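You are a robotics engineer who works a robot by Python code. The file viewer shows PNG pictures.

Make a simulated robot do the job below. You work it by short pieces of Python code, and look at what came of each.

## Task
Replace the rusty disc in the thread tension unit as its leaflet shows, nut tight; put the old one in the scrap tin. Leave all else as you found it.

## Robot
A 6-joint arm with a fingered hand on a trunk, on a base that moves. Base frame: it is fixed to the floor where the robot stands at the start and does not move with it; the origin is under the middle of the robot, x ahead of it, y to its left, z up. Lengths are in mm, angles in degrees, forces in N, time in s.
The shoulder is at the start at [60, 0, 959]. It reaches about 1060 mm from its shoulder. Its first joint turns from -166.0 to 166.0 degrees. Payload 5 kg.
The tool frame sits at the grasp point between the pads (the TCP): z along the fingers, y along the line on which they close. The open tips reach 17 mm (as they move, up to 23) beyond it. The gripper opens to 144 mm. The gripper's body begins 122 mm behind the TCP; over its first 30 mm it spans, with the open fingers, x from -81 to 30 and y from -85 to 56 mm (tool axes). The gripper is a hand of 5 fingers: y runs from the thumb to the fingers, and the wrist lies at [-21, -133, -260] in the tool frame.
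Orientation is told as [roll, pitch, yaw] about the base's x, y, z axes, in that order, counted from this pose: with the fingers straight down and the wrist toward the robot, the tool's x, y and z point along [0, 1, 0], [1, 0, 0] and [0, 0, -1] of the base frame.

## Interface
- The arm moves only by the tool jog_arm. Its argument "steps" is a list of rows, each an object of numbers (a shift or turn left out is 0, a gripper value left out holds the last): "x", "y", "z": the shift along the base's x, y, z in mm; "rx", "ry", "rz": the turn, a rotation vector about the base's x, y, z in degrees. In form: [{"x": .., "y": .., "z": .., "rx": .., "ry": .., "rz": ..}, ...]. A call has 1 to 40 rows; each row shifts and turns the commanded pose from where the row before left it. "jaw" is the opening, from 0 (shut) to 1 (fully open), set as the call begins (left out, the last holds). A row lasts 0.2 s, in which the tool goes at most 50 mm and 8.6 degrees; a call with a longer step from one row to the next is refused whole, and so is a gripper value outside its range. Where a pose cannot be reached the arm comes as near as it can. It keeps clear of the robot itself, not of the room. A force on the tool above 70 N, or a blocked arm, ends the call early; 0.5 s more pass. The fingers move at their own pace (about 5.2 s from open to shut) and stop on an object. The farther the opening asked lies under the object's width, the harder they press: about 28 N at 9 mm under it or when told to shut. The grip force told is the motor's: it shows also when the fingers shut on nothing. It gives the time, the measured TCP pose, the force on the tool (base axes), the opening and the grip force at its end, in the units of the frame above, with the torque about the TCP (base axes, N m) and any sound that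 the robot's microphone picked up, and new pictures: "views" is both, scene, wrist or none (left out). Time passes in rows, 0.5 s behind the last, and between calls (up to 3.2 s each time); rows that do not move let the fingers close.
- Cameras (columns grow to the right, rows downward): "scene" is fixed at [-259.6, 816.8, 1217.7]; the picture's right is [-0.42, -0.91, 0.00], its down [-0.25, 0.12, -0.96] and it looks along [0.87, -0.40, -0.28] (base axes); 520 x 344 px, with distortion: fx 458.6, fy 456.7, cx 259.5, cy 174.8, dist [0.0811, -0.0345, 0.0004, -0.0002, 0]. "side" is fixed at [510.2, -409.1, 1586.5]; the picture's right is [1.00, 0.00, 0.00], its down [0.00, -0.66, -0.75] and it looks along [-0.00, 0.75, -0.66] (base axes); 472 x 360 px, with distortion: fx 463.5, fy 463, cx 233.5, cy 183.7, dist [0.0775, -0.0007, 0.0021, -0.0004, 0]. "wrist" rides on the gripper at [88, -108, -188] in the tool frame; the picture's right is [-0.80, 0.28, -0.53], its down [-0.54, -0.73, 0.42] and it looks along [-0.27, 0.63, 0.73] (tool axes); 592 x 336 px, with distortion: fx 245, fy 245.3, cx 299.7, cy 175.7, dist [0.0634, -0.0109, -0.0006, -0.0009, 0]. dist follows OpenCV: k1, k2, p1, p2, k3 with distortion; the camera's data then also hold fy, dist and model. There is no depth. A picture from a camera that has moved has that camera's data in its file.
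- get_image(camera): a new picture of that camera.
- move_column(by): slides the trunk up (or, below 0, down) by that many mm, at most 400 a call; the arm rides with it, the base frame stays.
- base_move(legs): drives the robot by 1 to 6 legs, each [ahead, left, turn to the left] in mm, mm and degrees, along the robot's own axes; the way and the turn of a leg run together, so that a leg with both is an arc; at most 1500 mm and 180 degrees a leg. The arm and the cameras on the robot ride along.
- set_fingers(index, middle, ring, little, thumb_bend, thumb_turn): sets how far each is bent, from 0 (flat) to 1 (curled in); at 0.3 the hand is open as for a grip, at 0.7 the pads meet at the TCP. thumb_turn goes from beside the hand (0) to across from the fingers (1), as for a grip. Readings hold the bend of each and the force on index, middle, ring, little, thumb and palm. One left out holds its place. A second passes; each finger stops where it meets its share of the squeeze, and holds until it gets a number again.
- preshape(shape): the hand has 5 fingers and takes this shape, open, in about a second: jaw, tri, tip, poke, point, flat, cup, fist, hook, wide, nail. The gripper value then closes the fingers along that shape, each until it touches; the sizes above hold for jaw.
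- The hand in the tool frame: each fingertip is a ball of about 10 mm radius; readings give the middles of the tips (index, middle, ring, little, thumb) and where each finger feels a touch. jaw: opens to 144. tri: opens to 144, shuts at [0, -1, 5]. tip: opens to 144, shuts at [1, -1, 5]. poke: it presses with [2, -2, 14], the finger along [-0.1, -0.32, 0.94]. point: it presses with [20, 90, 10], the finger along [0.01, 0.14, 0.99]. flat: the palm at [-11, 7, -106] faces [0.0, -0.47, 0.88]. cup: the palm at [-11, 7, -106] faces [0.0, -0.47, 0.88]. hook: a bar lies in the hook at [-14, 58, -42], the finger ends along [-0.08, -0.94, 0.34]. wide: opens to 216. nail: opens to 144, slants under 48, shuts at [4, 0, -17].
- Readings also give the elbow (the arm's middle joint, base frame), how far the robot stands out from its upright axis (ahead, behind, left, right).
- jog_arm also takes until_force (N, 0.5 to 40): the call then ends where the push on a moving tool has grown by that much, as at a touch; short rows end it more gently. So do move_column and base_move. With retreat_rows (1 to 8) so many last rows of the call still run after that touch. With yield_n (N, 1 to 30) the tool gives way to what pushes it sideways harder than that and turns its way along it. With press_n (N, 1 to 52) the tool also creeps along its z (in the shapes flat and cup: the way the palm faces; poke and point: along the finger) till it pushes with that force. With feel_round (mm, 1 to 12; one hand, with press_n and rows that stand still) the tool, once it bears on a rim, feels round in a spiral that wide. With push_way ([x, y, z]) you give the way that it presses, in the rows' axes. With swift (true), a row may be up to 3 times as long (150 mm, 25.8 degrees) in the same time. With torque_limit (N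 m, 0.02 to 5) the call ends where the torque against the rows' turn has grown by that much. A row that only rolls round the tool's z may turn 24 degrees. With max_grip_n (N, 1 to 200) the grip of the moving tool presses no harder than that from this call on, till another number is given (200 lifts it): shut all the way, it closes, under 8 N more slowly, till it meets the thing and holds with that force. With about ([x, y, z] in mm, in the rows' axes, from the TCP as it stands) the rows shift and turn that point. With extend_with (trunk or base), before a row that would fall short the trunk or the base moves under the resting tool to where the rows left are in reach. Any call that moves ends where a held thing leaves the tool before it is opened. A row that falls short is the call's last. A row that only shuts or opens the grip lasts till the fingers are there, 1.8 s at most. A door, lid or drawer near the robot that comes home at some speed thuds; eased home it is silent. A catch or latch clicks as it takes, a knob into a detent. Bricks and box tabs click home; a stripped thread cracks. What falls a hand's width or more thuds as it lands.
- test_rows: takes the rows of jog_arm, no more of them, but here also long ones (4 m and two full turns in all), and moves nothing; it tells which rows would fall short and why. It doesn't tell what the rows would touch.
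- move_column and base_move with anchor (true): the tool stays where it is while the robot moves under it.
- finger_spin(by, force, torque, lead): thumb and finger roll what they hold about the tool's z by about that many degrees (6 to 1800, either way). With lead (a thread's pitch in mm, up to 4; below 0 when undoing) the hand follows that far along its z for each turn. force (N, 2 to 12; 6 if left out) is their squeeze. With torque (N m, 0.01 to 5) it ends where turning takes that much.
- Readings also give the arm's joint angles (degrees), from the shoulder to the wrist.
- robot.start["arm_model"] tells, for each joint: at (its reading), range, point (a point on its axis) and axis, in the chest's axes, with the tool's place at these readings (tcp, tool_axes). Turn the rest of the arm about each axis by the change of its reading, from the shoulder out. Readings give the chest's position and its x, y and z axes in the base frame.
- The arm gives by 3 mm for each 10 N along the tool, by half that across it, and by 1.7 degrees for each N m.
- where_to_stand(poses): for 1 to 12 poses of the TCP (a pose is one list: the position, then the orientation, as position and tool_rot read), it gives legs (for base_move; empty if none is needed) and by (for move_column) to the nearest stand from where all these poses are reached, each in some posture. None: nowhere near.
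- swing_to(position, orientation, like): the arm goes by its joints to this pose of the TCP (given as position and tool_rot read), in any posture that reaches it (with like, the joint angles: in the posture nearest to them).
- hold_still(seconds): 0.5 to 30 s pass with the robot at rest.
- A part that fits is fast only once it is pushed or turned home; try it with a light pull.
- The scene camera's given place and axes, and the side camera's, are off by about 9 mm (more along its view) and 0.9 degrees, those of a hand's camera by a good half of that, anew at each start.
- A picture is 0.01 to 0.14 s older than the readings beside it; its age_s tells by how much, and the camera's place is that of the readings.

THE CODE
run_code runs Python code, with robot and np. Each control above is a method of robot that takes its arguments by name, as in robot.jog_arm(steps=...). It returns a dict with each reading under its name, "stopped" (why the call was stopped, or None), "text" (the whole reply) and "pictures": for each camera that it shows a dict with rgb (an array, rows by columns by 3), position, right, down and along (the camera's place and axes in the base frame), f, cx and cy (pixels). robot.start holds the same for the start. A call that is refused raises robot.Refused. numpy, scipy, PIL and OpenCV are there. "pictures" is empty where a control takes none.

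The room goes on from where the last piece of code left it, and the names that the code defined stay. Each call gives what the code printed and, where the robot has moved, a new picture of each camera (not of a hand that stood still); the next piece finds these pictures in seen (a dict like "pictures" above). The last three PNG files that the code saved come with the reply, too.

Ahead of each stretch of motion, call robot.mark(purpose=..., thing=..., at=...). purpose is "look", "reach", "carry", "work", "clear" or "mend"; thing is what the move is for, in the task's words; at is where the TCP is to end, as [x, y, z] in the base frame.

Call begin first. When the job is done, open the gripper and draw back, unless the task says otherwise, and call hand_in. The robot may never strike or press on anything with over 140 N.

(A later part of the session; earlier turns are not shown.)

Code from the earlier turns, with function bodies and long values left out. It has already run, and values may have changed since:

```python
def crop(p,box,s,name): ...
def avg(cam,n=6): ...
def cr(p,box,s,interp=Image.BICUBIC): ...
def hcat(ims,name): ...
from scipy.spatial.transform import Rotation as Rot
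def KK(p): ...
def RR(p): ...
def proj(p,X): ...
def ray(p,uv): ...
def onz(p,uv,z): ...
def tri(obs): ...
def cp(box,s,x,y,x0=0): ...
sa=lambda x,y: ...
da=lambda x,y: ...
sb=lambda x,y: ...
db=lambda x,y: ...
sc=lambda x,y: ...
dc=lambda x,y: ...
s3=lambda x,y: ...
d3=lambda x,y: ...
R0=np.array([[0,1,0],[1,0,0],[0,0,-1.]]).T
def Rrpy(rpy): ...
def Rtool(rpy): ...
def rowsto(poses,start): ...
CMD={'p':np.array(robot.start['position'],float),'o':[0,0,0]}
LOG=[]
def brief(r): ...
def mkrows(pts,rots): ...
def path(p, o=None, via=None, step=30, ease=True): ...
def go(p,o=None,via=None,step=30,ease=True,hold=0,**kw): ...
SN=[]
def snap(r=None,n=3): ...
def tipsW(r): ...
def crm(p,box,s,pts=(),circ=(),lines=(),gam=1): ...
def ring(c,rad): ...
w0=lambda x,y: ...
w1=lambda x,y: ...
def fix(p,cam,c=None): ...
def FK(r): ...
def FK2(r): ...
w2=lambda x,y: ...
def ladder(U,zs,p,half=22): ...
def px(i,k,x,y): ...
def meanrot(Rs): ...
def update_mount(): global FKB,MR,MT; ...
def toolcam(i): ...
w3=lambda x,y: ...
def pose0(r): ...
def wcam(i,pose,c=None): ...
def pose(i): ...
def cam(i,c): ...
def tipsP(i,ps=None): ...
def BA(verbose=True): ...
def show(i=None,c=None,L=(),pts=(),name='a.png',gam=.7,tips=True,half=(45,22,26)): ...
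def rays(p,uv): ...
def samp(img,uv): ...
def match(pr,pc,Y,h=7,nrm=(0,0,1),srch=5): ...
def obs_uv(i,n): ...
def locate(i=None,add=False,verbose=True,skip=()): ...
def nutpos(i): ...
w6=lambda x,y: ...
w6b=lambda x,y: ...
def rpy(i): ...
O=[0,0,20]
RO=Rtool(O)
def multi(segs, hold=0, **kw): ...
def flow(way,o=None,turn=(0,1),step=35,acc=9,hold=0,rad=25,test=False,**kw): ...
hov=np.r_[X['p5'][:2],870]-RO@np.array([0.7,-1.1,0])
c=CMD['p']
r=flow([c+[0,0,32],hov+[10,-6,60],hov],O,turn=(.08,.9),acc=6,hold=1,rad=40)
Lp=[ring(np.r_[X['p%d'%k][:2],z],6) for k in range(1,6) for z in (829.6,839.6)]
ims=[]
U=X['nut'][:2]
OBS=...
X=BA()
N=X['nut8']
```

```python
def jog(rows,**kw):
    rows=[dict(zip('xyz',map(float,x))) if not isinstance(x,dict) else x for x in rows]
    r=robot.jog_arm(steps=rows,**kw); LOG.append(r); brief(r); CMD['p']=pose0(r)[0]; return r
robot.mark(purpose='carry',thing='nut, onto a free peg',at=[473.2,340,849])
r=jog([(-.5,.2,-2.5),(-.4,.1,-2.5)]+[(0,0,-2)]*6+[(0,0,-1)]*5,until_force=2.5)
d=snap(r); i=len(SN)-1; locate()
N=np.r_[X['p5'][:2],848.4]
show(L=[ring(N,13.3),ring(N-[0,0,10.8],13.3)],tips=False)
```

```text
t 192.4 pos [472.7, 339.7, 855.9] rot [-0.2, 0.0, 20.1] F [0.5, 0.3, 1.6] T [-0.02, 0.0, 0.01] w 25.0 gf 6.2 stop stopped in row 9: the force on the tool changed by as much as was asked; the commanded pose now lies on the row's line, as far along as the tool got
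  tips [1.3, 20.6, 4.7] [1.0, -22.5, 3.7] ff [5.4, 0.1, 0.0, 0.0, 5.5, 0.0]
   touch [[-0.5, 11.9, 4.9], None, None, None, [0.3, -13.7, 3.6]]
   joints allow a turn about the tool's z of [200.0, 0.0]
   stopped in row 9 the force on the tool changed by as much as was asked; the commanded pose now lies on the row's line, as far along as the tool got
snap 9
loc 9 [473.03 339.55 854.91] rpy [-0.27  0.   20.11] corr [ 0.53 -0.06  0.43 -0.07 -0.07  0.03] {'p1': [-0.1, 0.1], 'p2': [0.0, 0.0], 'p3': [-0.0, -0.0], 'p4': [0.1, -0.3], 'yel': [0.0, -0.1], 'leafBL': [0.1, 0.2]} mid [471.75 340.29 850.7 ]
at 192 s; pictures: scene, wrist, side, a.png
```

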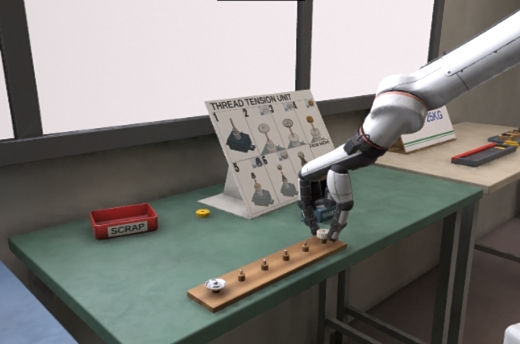

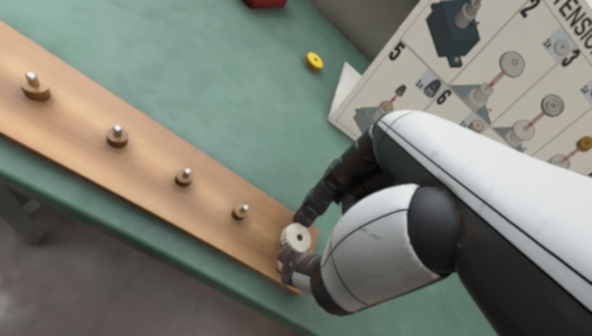

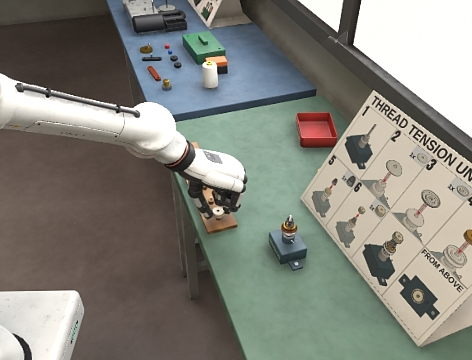

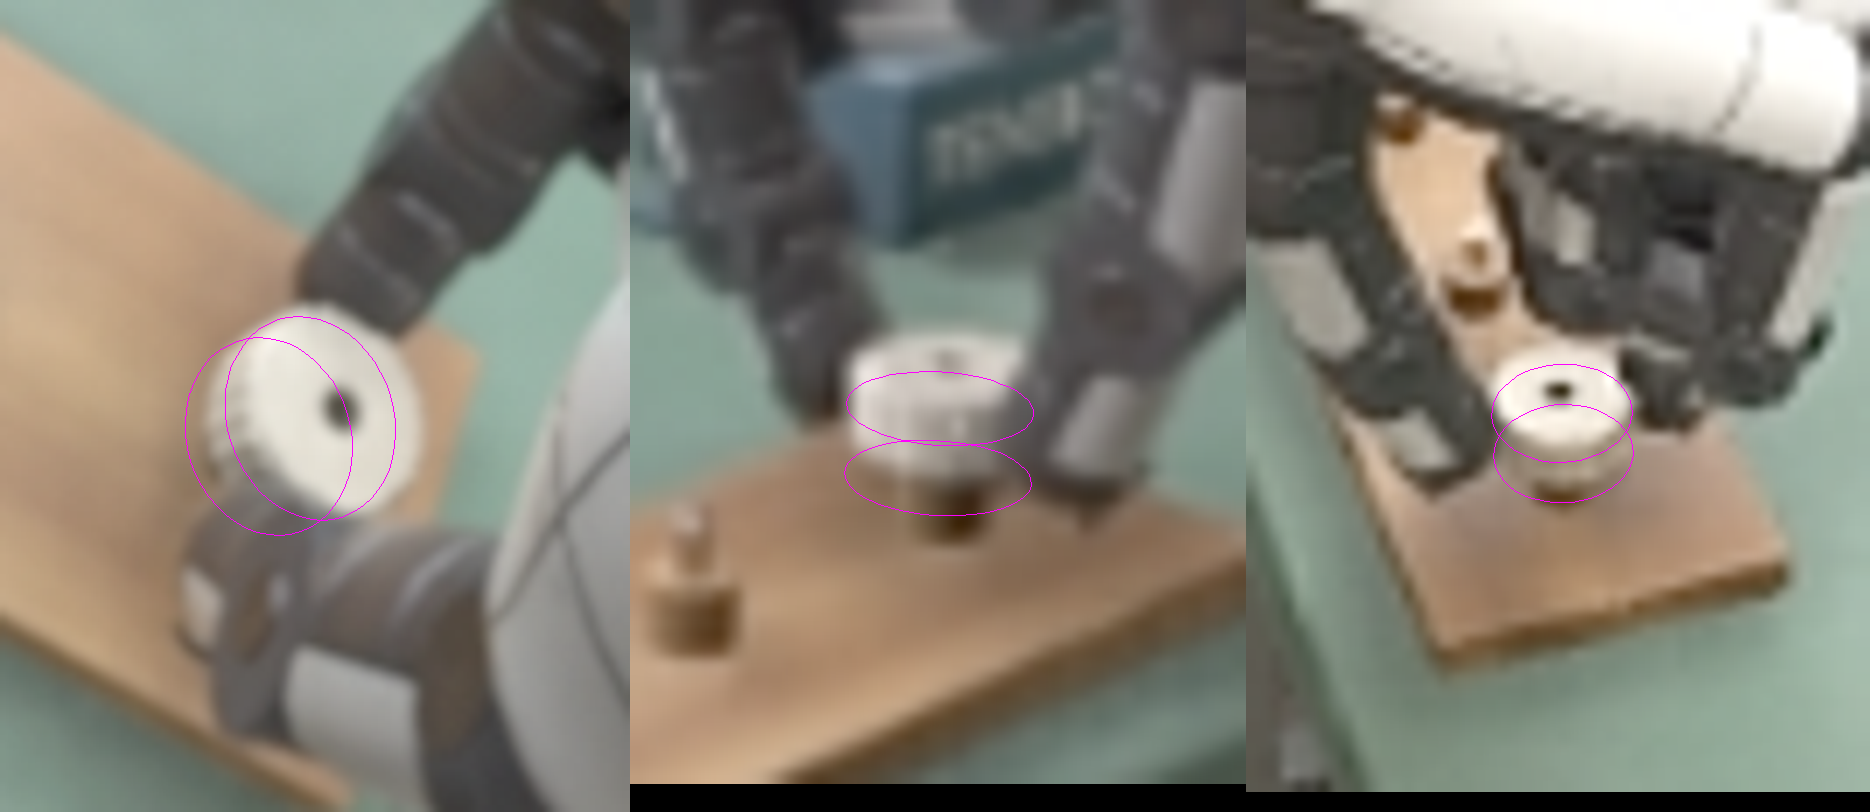

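```python
print(tri([(cam(9,'wrist'),px(9,'wrist',340,408)),(cam(9,'scene'),px(9,'scene',948,361)),(cam(9,'side'),px(9,'side',1559,390))]))
U5=X['p5'][:2]
hcat([crm(cam(i,'scene'),(311,218,337,248),22,gam=.7,lines=ladder(U5,range(830,875,5),cam(0,'scene'),15)) for i in (0,8,9)],'a.png')
hcat([crm(cam(i,'side'),(206,198,232,226),22,gam=.8,lines=ladder(U5,range(830,875,5),cam(0,'side'),15)) for i in (0,8,9)],'b.png')
hcat([crm(cam(i,'wrist'),(268,212,322,266),11,gam=1.2) for i in (4,8,9)],'c.png')
```

```text
(array([471.91, 338.87, 855.38]), [array([0.4, 0.2]), array([-0.1,  0.2]), array([-0. , -0.1])])
at 192 s; pictures: a.png, b.png, c.png
```

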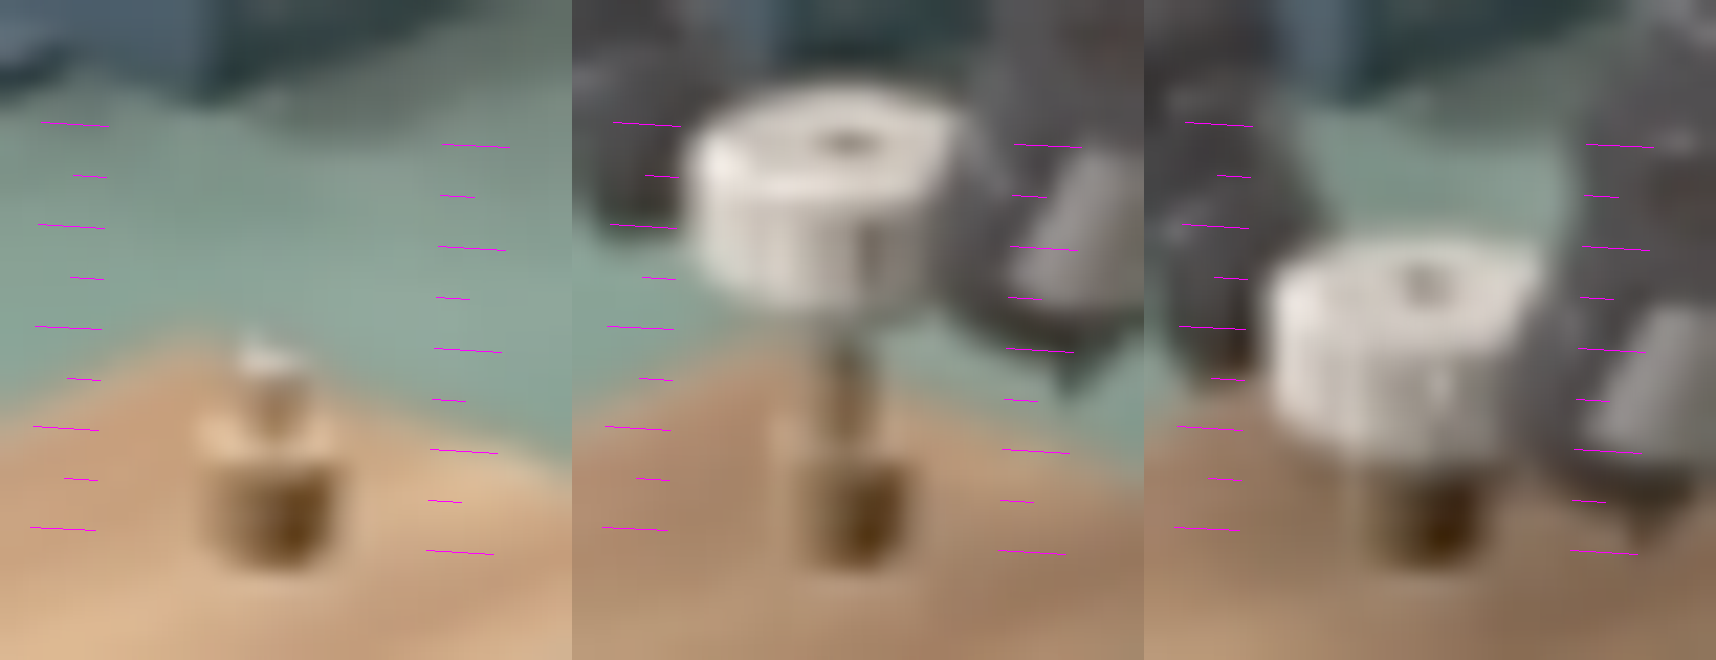

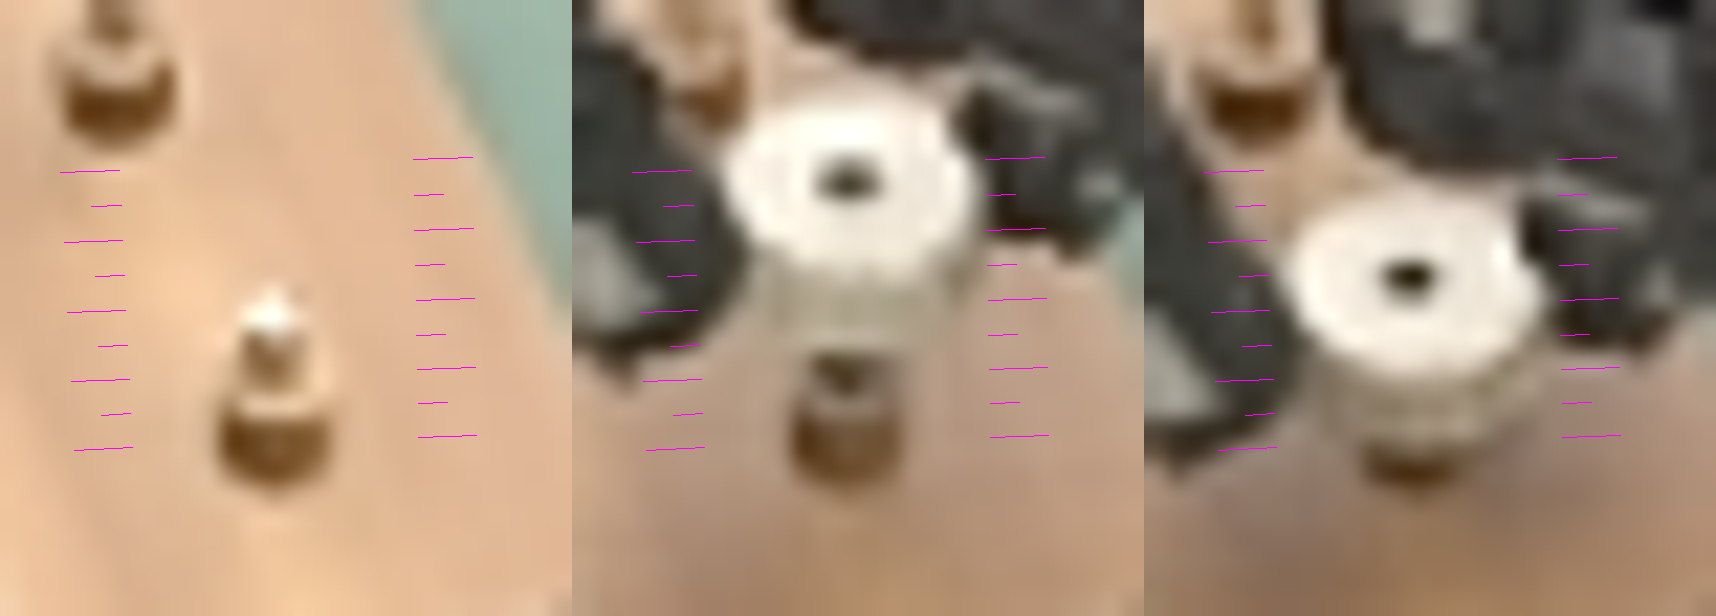

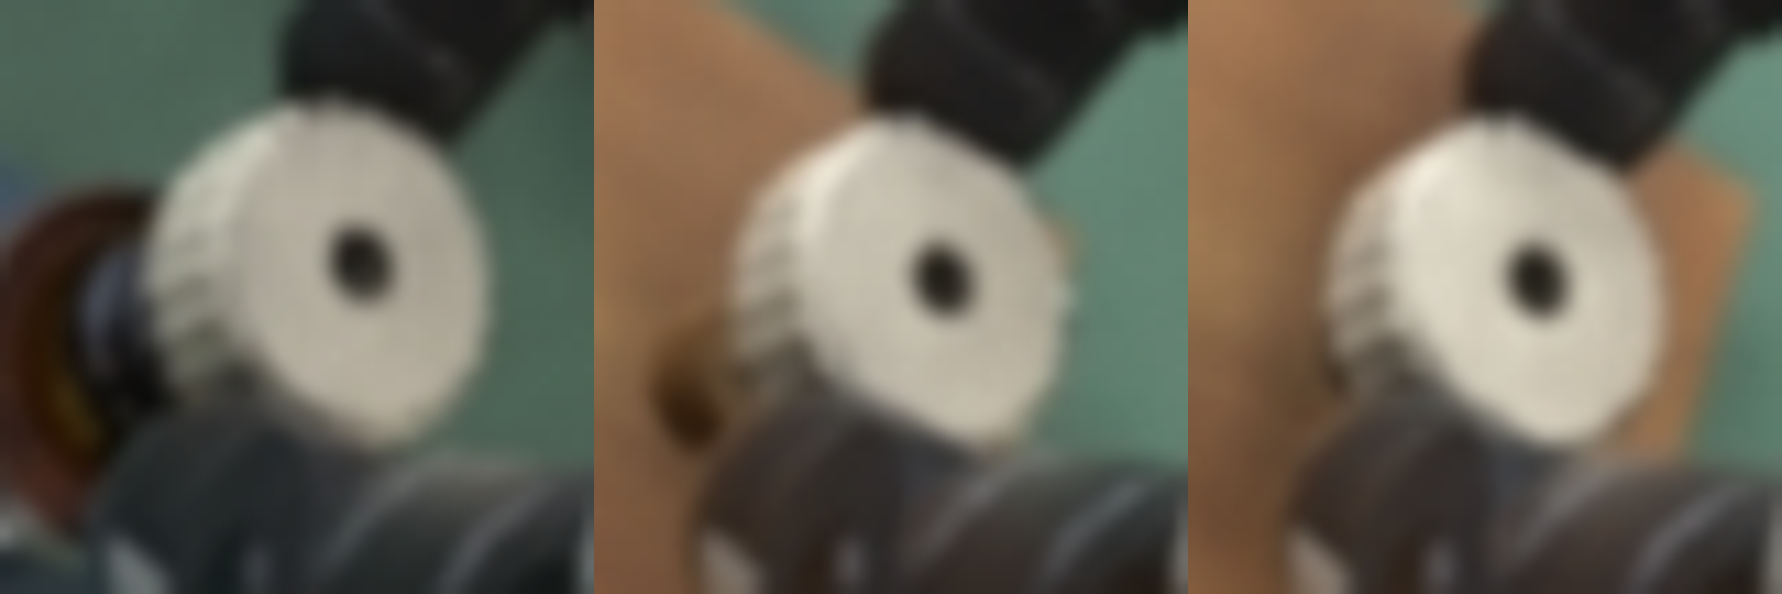

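```python
NUTPOSE=pose(9)[0].copy()
robot.mark(purpose='clear',thing='nut on its peg',at=(NUTPOSE+[0,0,25]).tolist())
r=jog([(0,0,0)],jaw=0.24)
U=np.array([622.7,253.2])
hov=np.r_[U,932]-RO@np.array([0.5,-1.0,0])
robot.mark(purpose='reach',thing='spring',at=[float(hov[0]),float(hov[1]),909])
c=CMD['p']=NUTPOSE.copy()
r=flow([c+[0,0,45],hov+[-15,9,45],hov],O,acc=8,hold=1,rad=40)
d=snap(r); i=len(SN)-1; locate()
show(c=np.r_[U,905],tips=False,half=(33,16,18))
hcat([crm(cam(i,'scene'),(305,165,337,210),20,lines=ladder(U,range(850,935,5),cam(0,'scene'),18),gam=.6),crm(cam(i,'side'),(273,205,305,250),20,lines=ladder(U,range(850,935,5),cam(0,'side'),18),gam=.8),crm(cam(i,'scene'),(311,218,337,248),22,gam=.7,lines=ladder(U5,range(830,875,5),cam(0,'scene'),15))],'b.png')
```

```text
t 193.9 pos [472.7, 339.7, 855.7] rot [-0.2, 0.0, 20.1] F [0.2, 0.0, 0.2] T [-0.02, 0.03, 0.01] w 35.3 gf 0.1 stop None
  tips [0.6, 28.2, 5.2] [0.1, -28.5, 4.3] ff [0.0, 0.0, 0.1, 0.0, 0.0, 0.0]
   mean force [0.17, 0.09, 0.25]
   joints allow a turn about the tool's z of [200.0, 0.0]
11 rows; every row is in reach
t 196.4 pos [624.6, 253.0, 933.6] rot [-0.2, 0.1, 20.1] F [0.9, -0.6, 0.3] T [0.04, 0.04, 0.0] w 35.8 gf 0.1 stop None
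  tips [1.2, 26.3, 4.9] [0.1, -28.5, 4.3] ff [0.1, 0.0, 0.1, 0.0, 0.1, 0.0]
   joints allow a turn about the tool's z of [130.0, -110.0]
snap 10
loc 10 [624.27 253.09 932.15] rpy [-0.16  0.13 20.07] corr [-0.3   0.15 -0.08  0.    0.02 -0.03] {'bFR': [-0.1, -0.2], 'yel': [-0.1, -0.1], 'leafBL': [0.0, 0.3], 'scr': [0.1, 0.1]} mid [623.01 253.31 927.55]
at 196 s; pictures: scene, wrist, side, a.png, b.png
```

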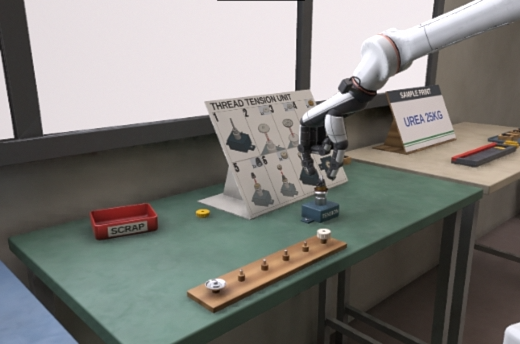

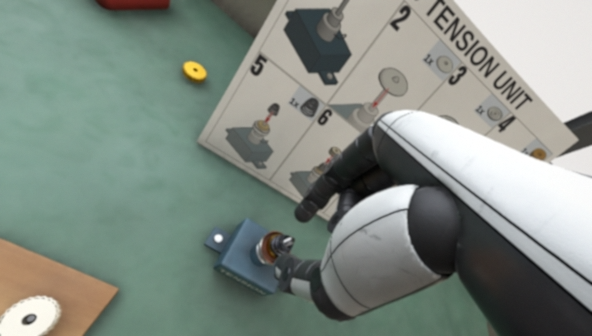

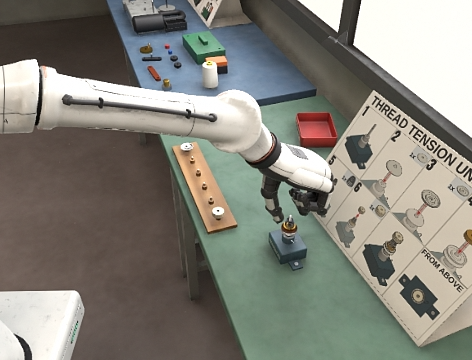

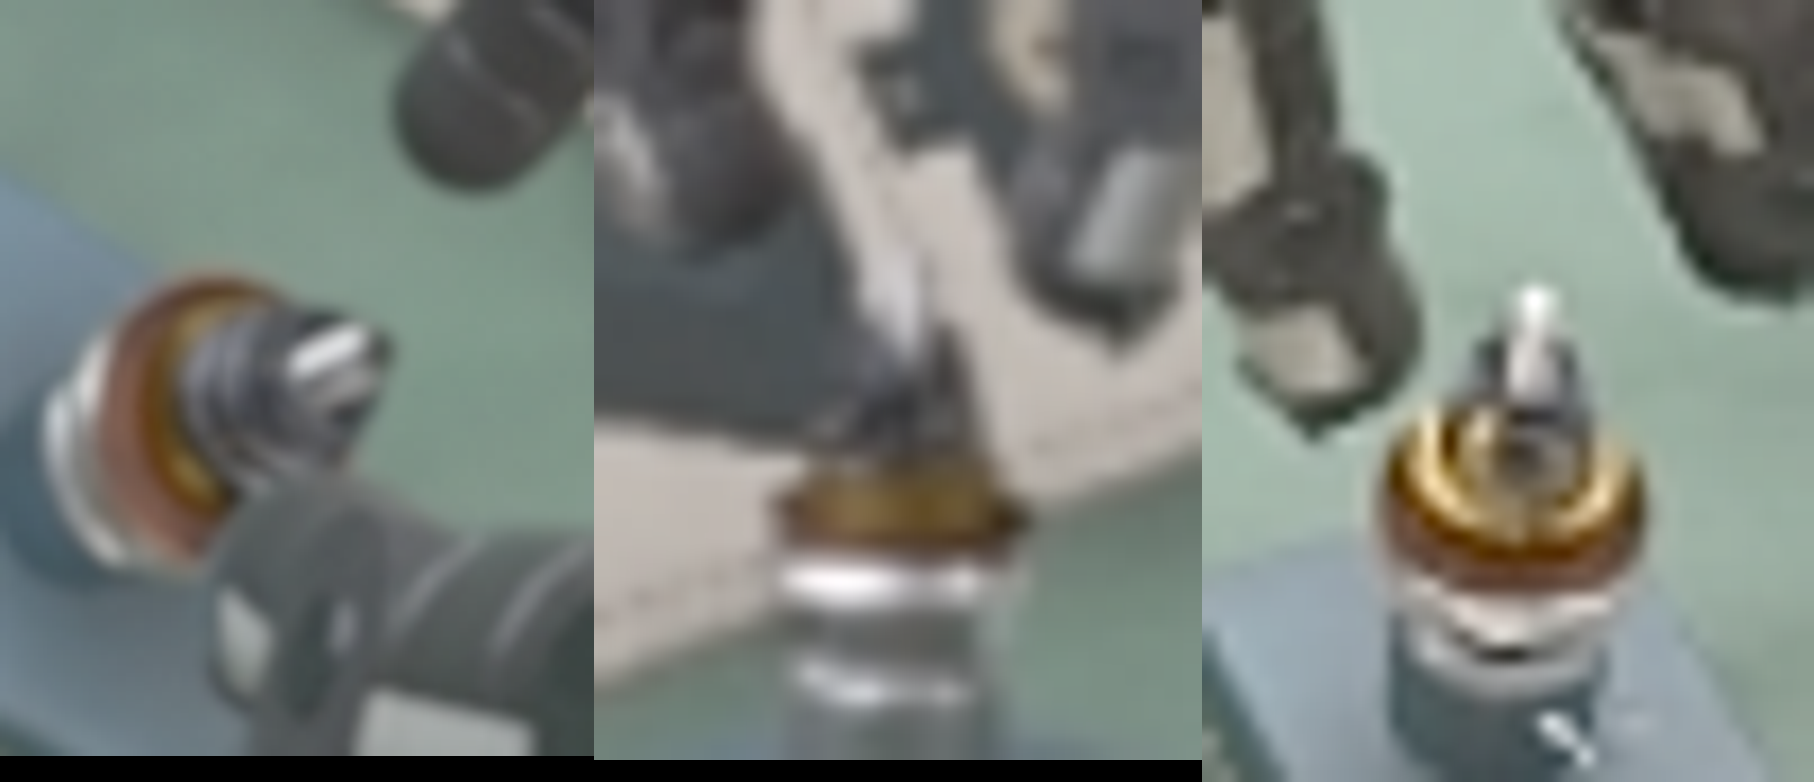

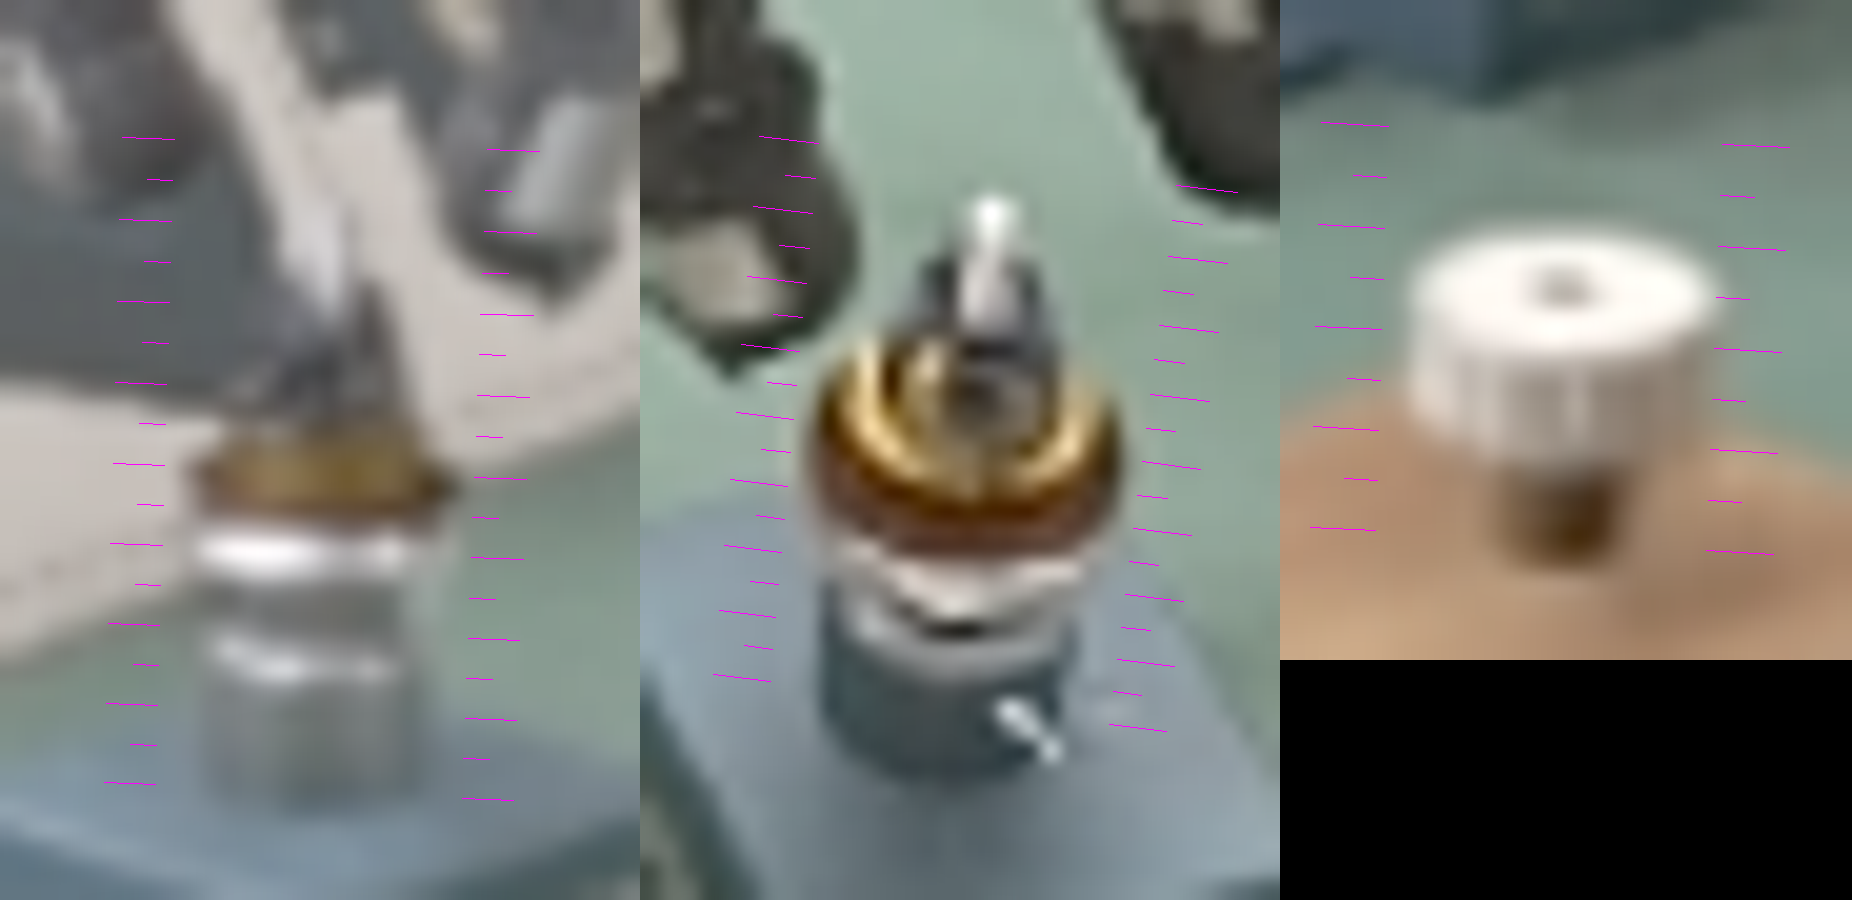

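```python
U=X['nut'][:2].copy()
L=[ring(np.r_[U,z],rr) for z,rr in [(923,2),(911.5,6),(895.5,10),(895,12),(889.3,16),(881,16)]]
show(c=np.r_[U,900],tips=False,half=(30,15,17),L=L)
hcat([crm(cam(7,'wrist'),(245,222,300,277),16,lines=L[2:],gam=.6),crm(cam(7,'wrist'),(245,222,300,277),16,gam=.6)],'b.png')
```

```text
at 196 s; pictures: a.png, b.png
```

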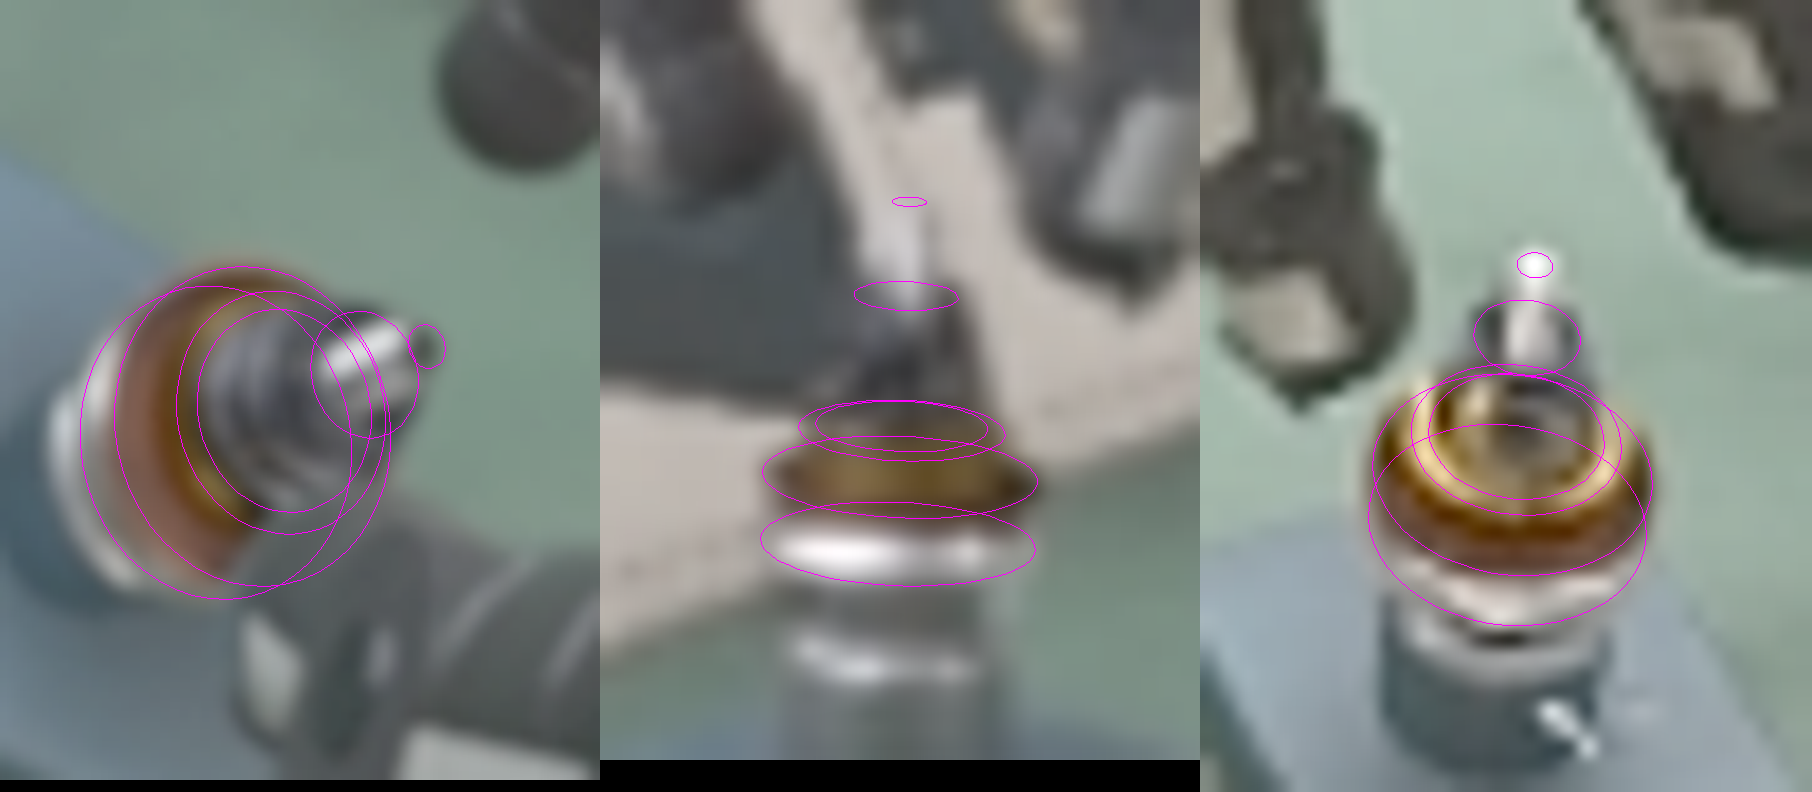

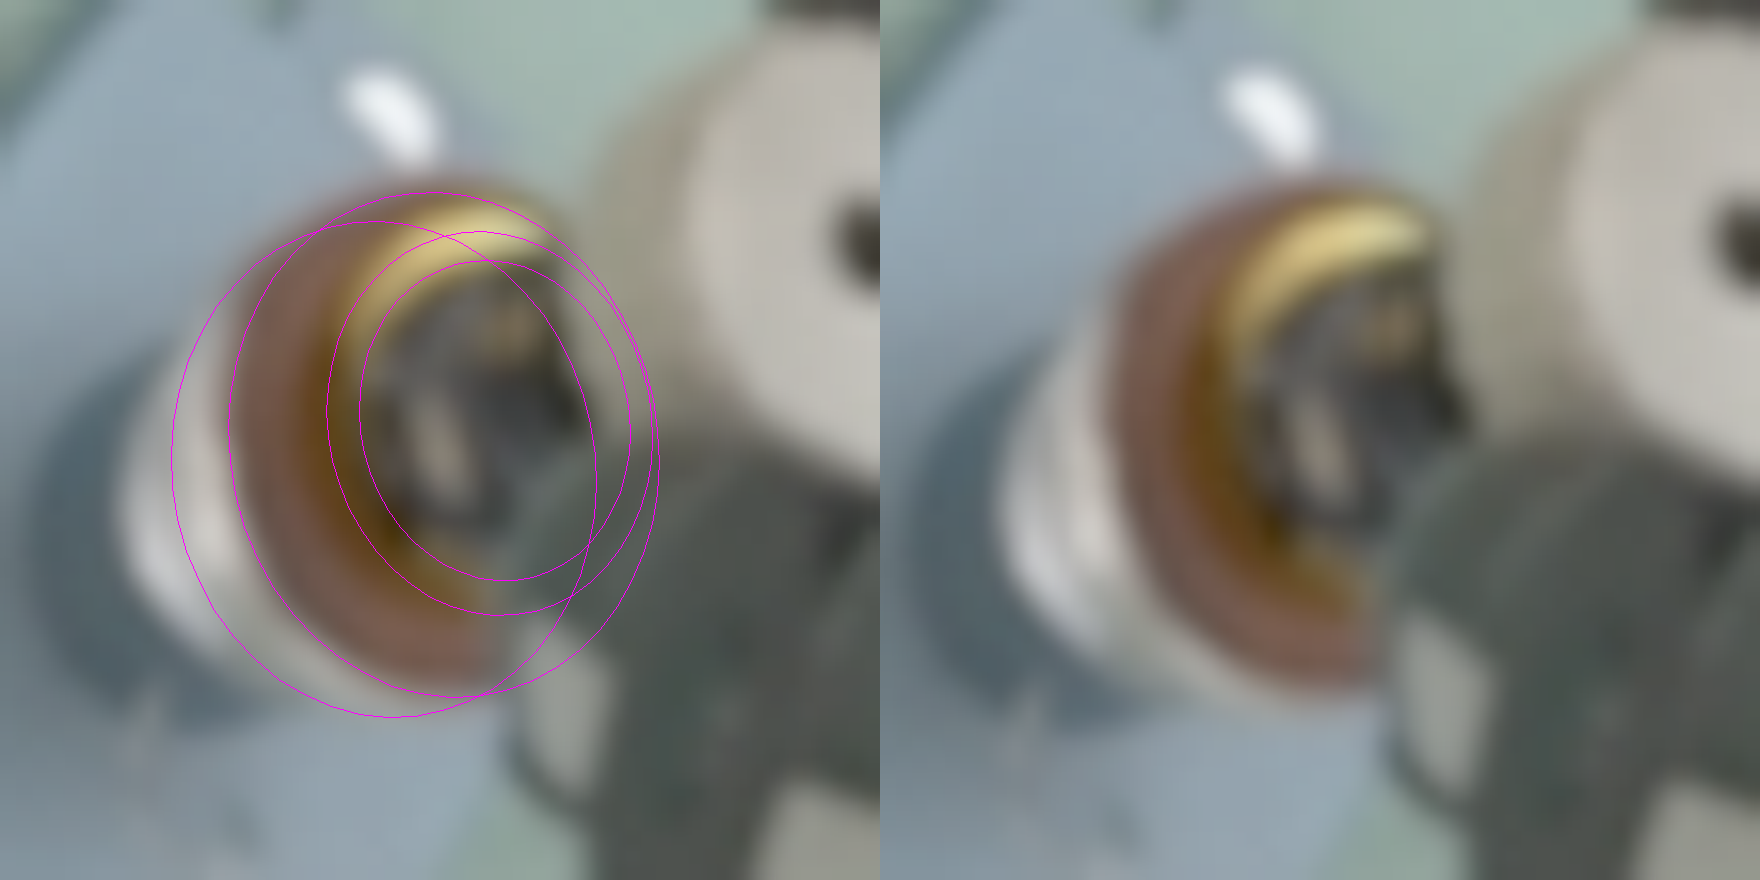

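```python
tgt=np.array([623.9,253.0,909.6])
robot.mark(purpose='reach',thing='spring',at=tgt.tolist())
r=go(tgt,step=9,jaw=0.19)
r=jog([(0,0,0)],jaw=0,max_grip_n=5)
d=snap(r); i=len(SN)-1; locate()
show(c=np.r_[U,903],half=(36,18,20),L=L[:4])
```

```text
t 197.7 pos [624.8, 251.1, 910.7] rot [-0.2, 0.0, 20.1] F [0.6, 1.6, -0.6] T [0.03, 0.0, 0.03] w 29.4 gf 0.1 stop None
  tips [2.4, 24.2, 6.4] [0.6, -25.1, 4.4] ff [0.0, 0.0, 0.1, 0.0, 0.0, 0.0]
   joints allow a turn about the tool's z of [130.0, 0.0]
t 199.0 pos [624.5, 251.0, 910.9] rot [-0.2, 0.0, 20.1] F [-0.5, -0.1, 0.4] T [0.01, -0.02, -0.03] w 16.8 gf 4.9 stop None
  tips [2.7, 17.0, 6.2] [2.1, -19.9, 3.7] ff [3.6, 0.0, 0.1, 0.1, 4.1, 0.1]
   mean force [-0.34, -0.05, 0.23]
   touch [[-0.1, 9.4, 6.0], None, None, None, [3.5, -10.7, 6.2]]
   joints allow a turn about the tool's z of [130.0, 0.0]
snap 11
loc 11 [624.62 251.72 910.03] rpy [-0.12  0.06 20.01] corr [ 0.46  0.4   0.72  0.07 -0.04 -0.07] {'bFR': [-0.1, -0.1], 'yel': [-0.1, -0.0], 'leafBL': [0.2, -0.1], 'scr': [0.2, 0.1]} mid [622.44 253.46 905.08]
at 199 s; pictures: scene, wrist, side, a.png
```

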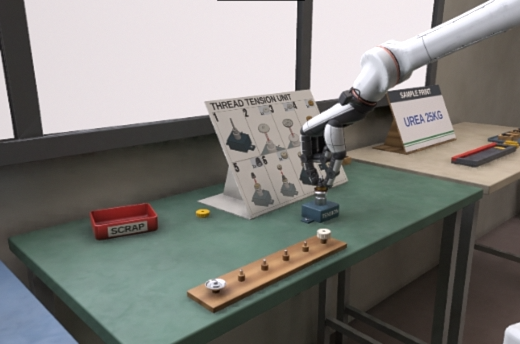

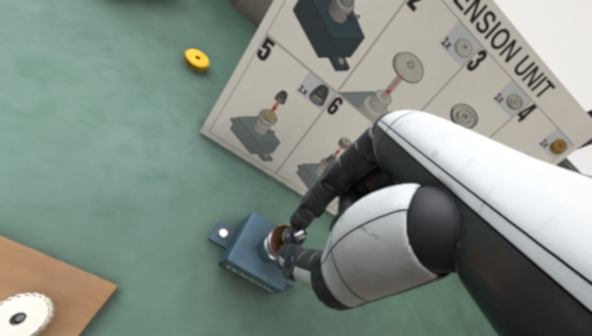

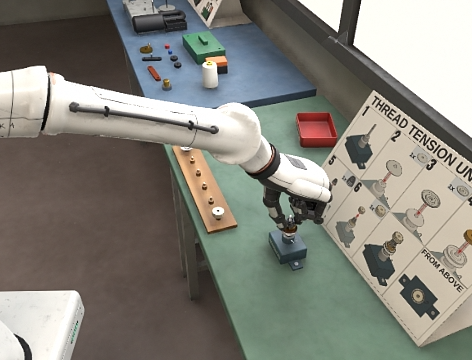

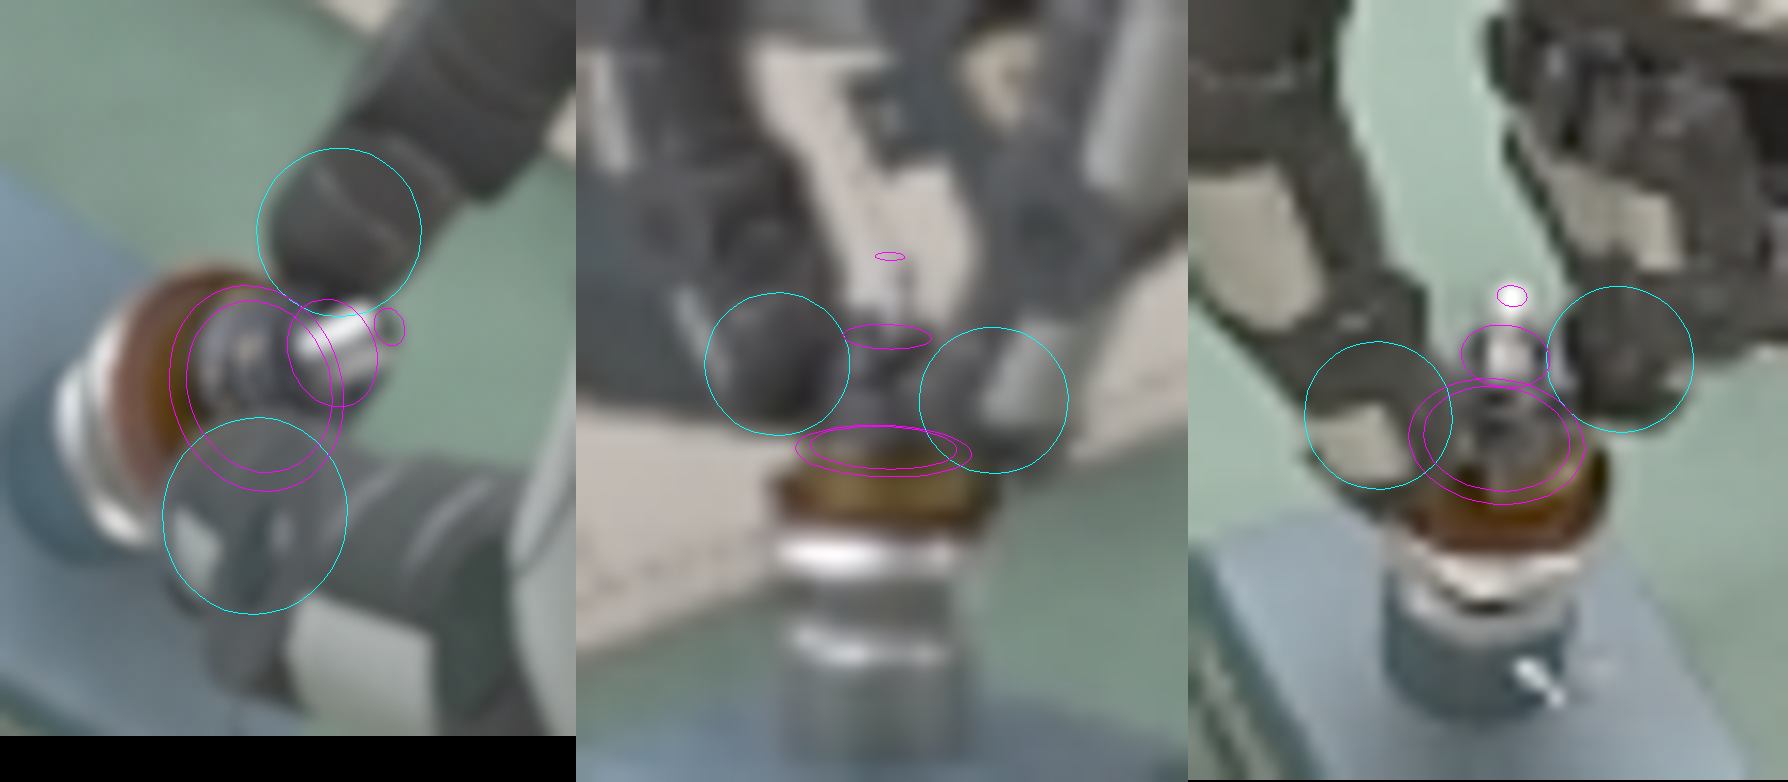

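```python
SPR=pose(11)[1].T@(np.r_[U,895]-pose(11)[0]); print('spring base in tool',SPR)
robot.mark(purpose='carry',thing='spring, to a free peg',at=(np.r_[X['p4'][:2],838]-RO@SPR).tolist())
r=go(CMD['p']+[0,0,40],step=8)
d=snap(r); i=len(SN)-1; locate()
def held(i,v): return pose(i)[0]+pose(i)[1]@np.array(v)
B=held(i,SPR)
show(half=(36,18,20),L=[ring(B,10),ring(B+[0,0,16.5],6)],tips=False)
```

```text
spring base in tool [ 1.94 -1.33 15.03]
t 200.7 pos [623.2, 253.0, 949.7] rot [-0.2, 0.0, 20.1] F [0.4, -1.4, -0.2] T [-0.01, 0.02, -0.01] w 18.0 gf 4.5 stop None
  tips [2.7, 15.6, 5.0] [-1.6, -17.9, 2.8] ff [2.6, 0.1, 0.1, 0.0, 2.6, 0.0]
   touch [[1.3, 6.6, 5.1], None, None, None, [-0.2, -8.7, 4.9]]
   joints allow a turn about the tool's z of [120.0, -110.0]
snap 12
loc 12 [623.78 253.45 948.7 ] rpy [-0.18 -0.03 20.04] corr [ 0.55 -0.23 -0.01  0.01 -0.06 -0.08] {'bFR': [0.0, -0.2], 'yel': [0.0, -0.1], 'leafBL': [-0.1, 0.1], 'scr': [0.1, 0.2]} mid [622.52 253.56 944.79]
at 201 s; pictures: scene, wrist, side, a.png
```

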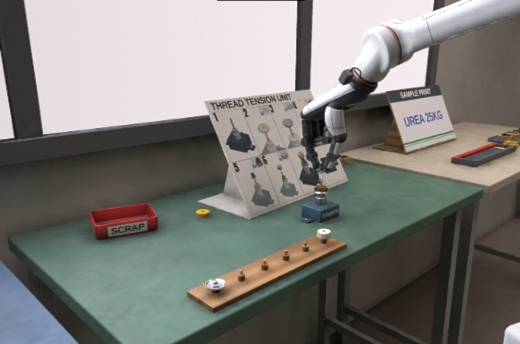

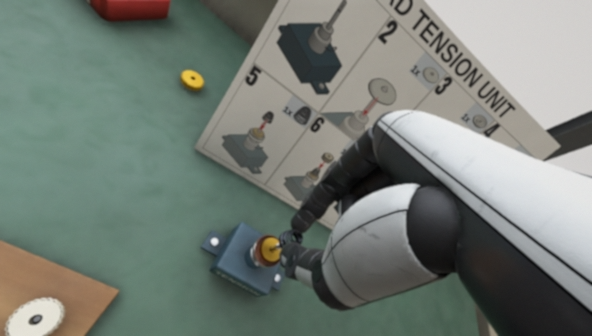

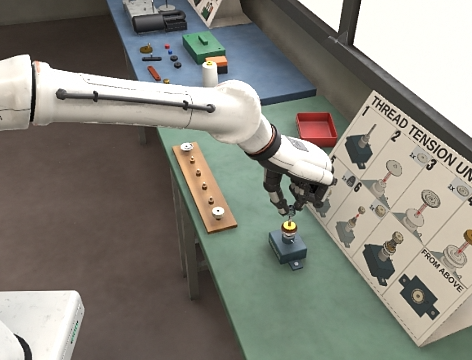

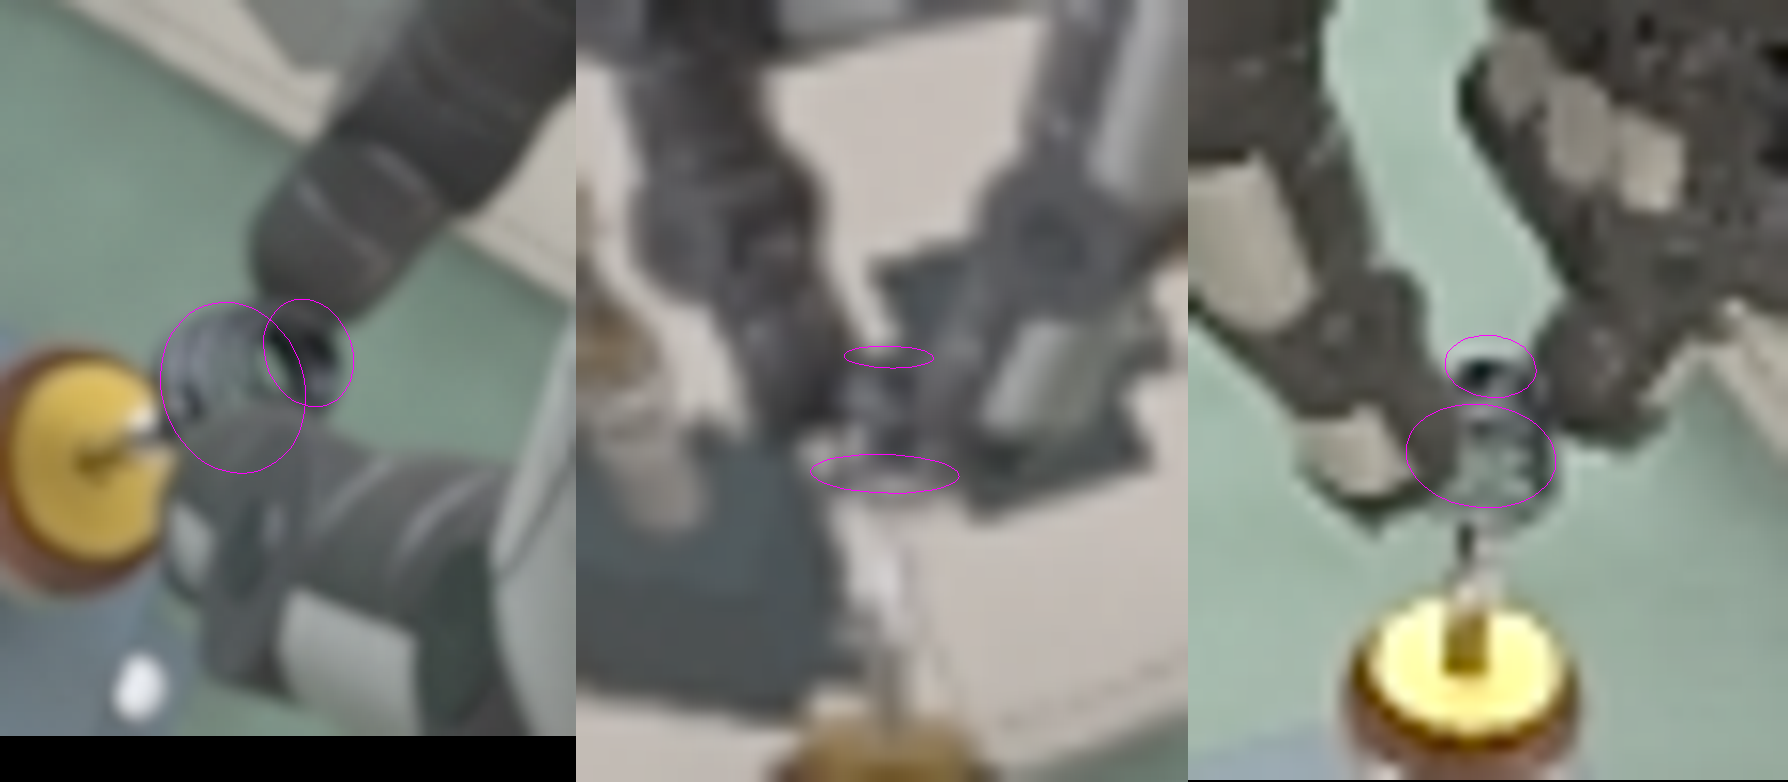

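```python
print(tri([(cam(12,'wrist'),px(12,'wrist',300,356)),(cam(12,'side'),px(12,'side',1490,385))]))
def spr(i,v,tilt=(0,0)):
    B=held(i,v); ax=pose(i)[1]@np.array([np.sin(np.radians(tilt[0])),np.sin(np.radians(tilt[1])),-1]); ax/=np.linalg.norm(ax)
    return [ringn(B,10,ax),ringn(B+16*ax,5.7,ax)]
def ringn(c,rad,n):
    a=np.cross(n,[1,0,0]);a/=np.linalg.norm(a);b=np.cross(n,a);th=np.linspace(0,2*np.pi,50)
    return c+rad*(np.outer(np.cos(th),a)+np.outer(np.sin(th),b))
show(half=(26,14,15),L=spr(12,[1.2,-0.8,17.0]),tips=False)
show(half=(26,14,15),tips=False,name='b.png')
```

```text
(array([622.27, 254.51, 947.22]), [array([-0.2,  0.3]), array([ 0.1, -0.1])])
at 201 s; pictures: a.png, b.png
```

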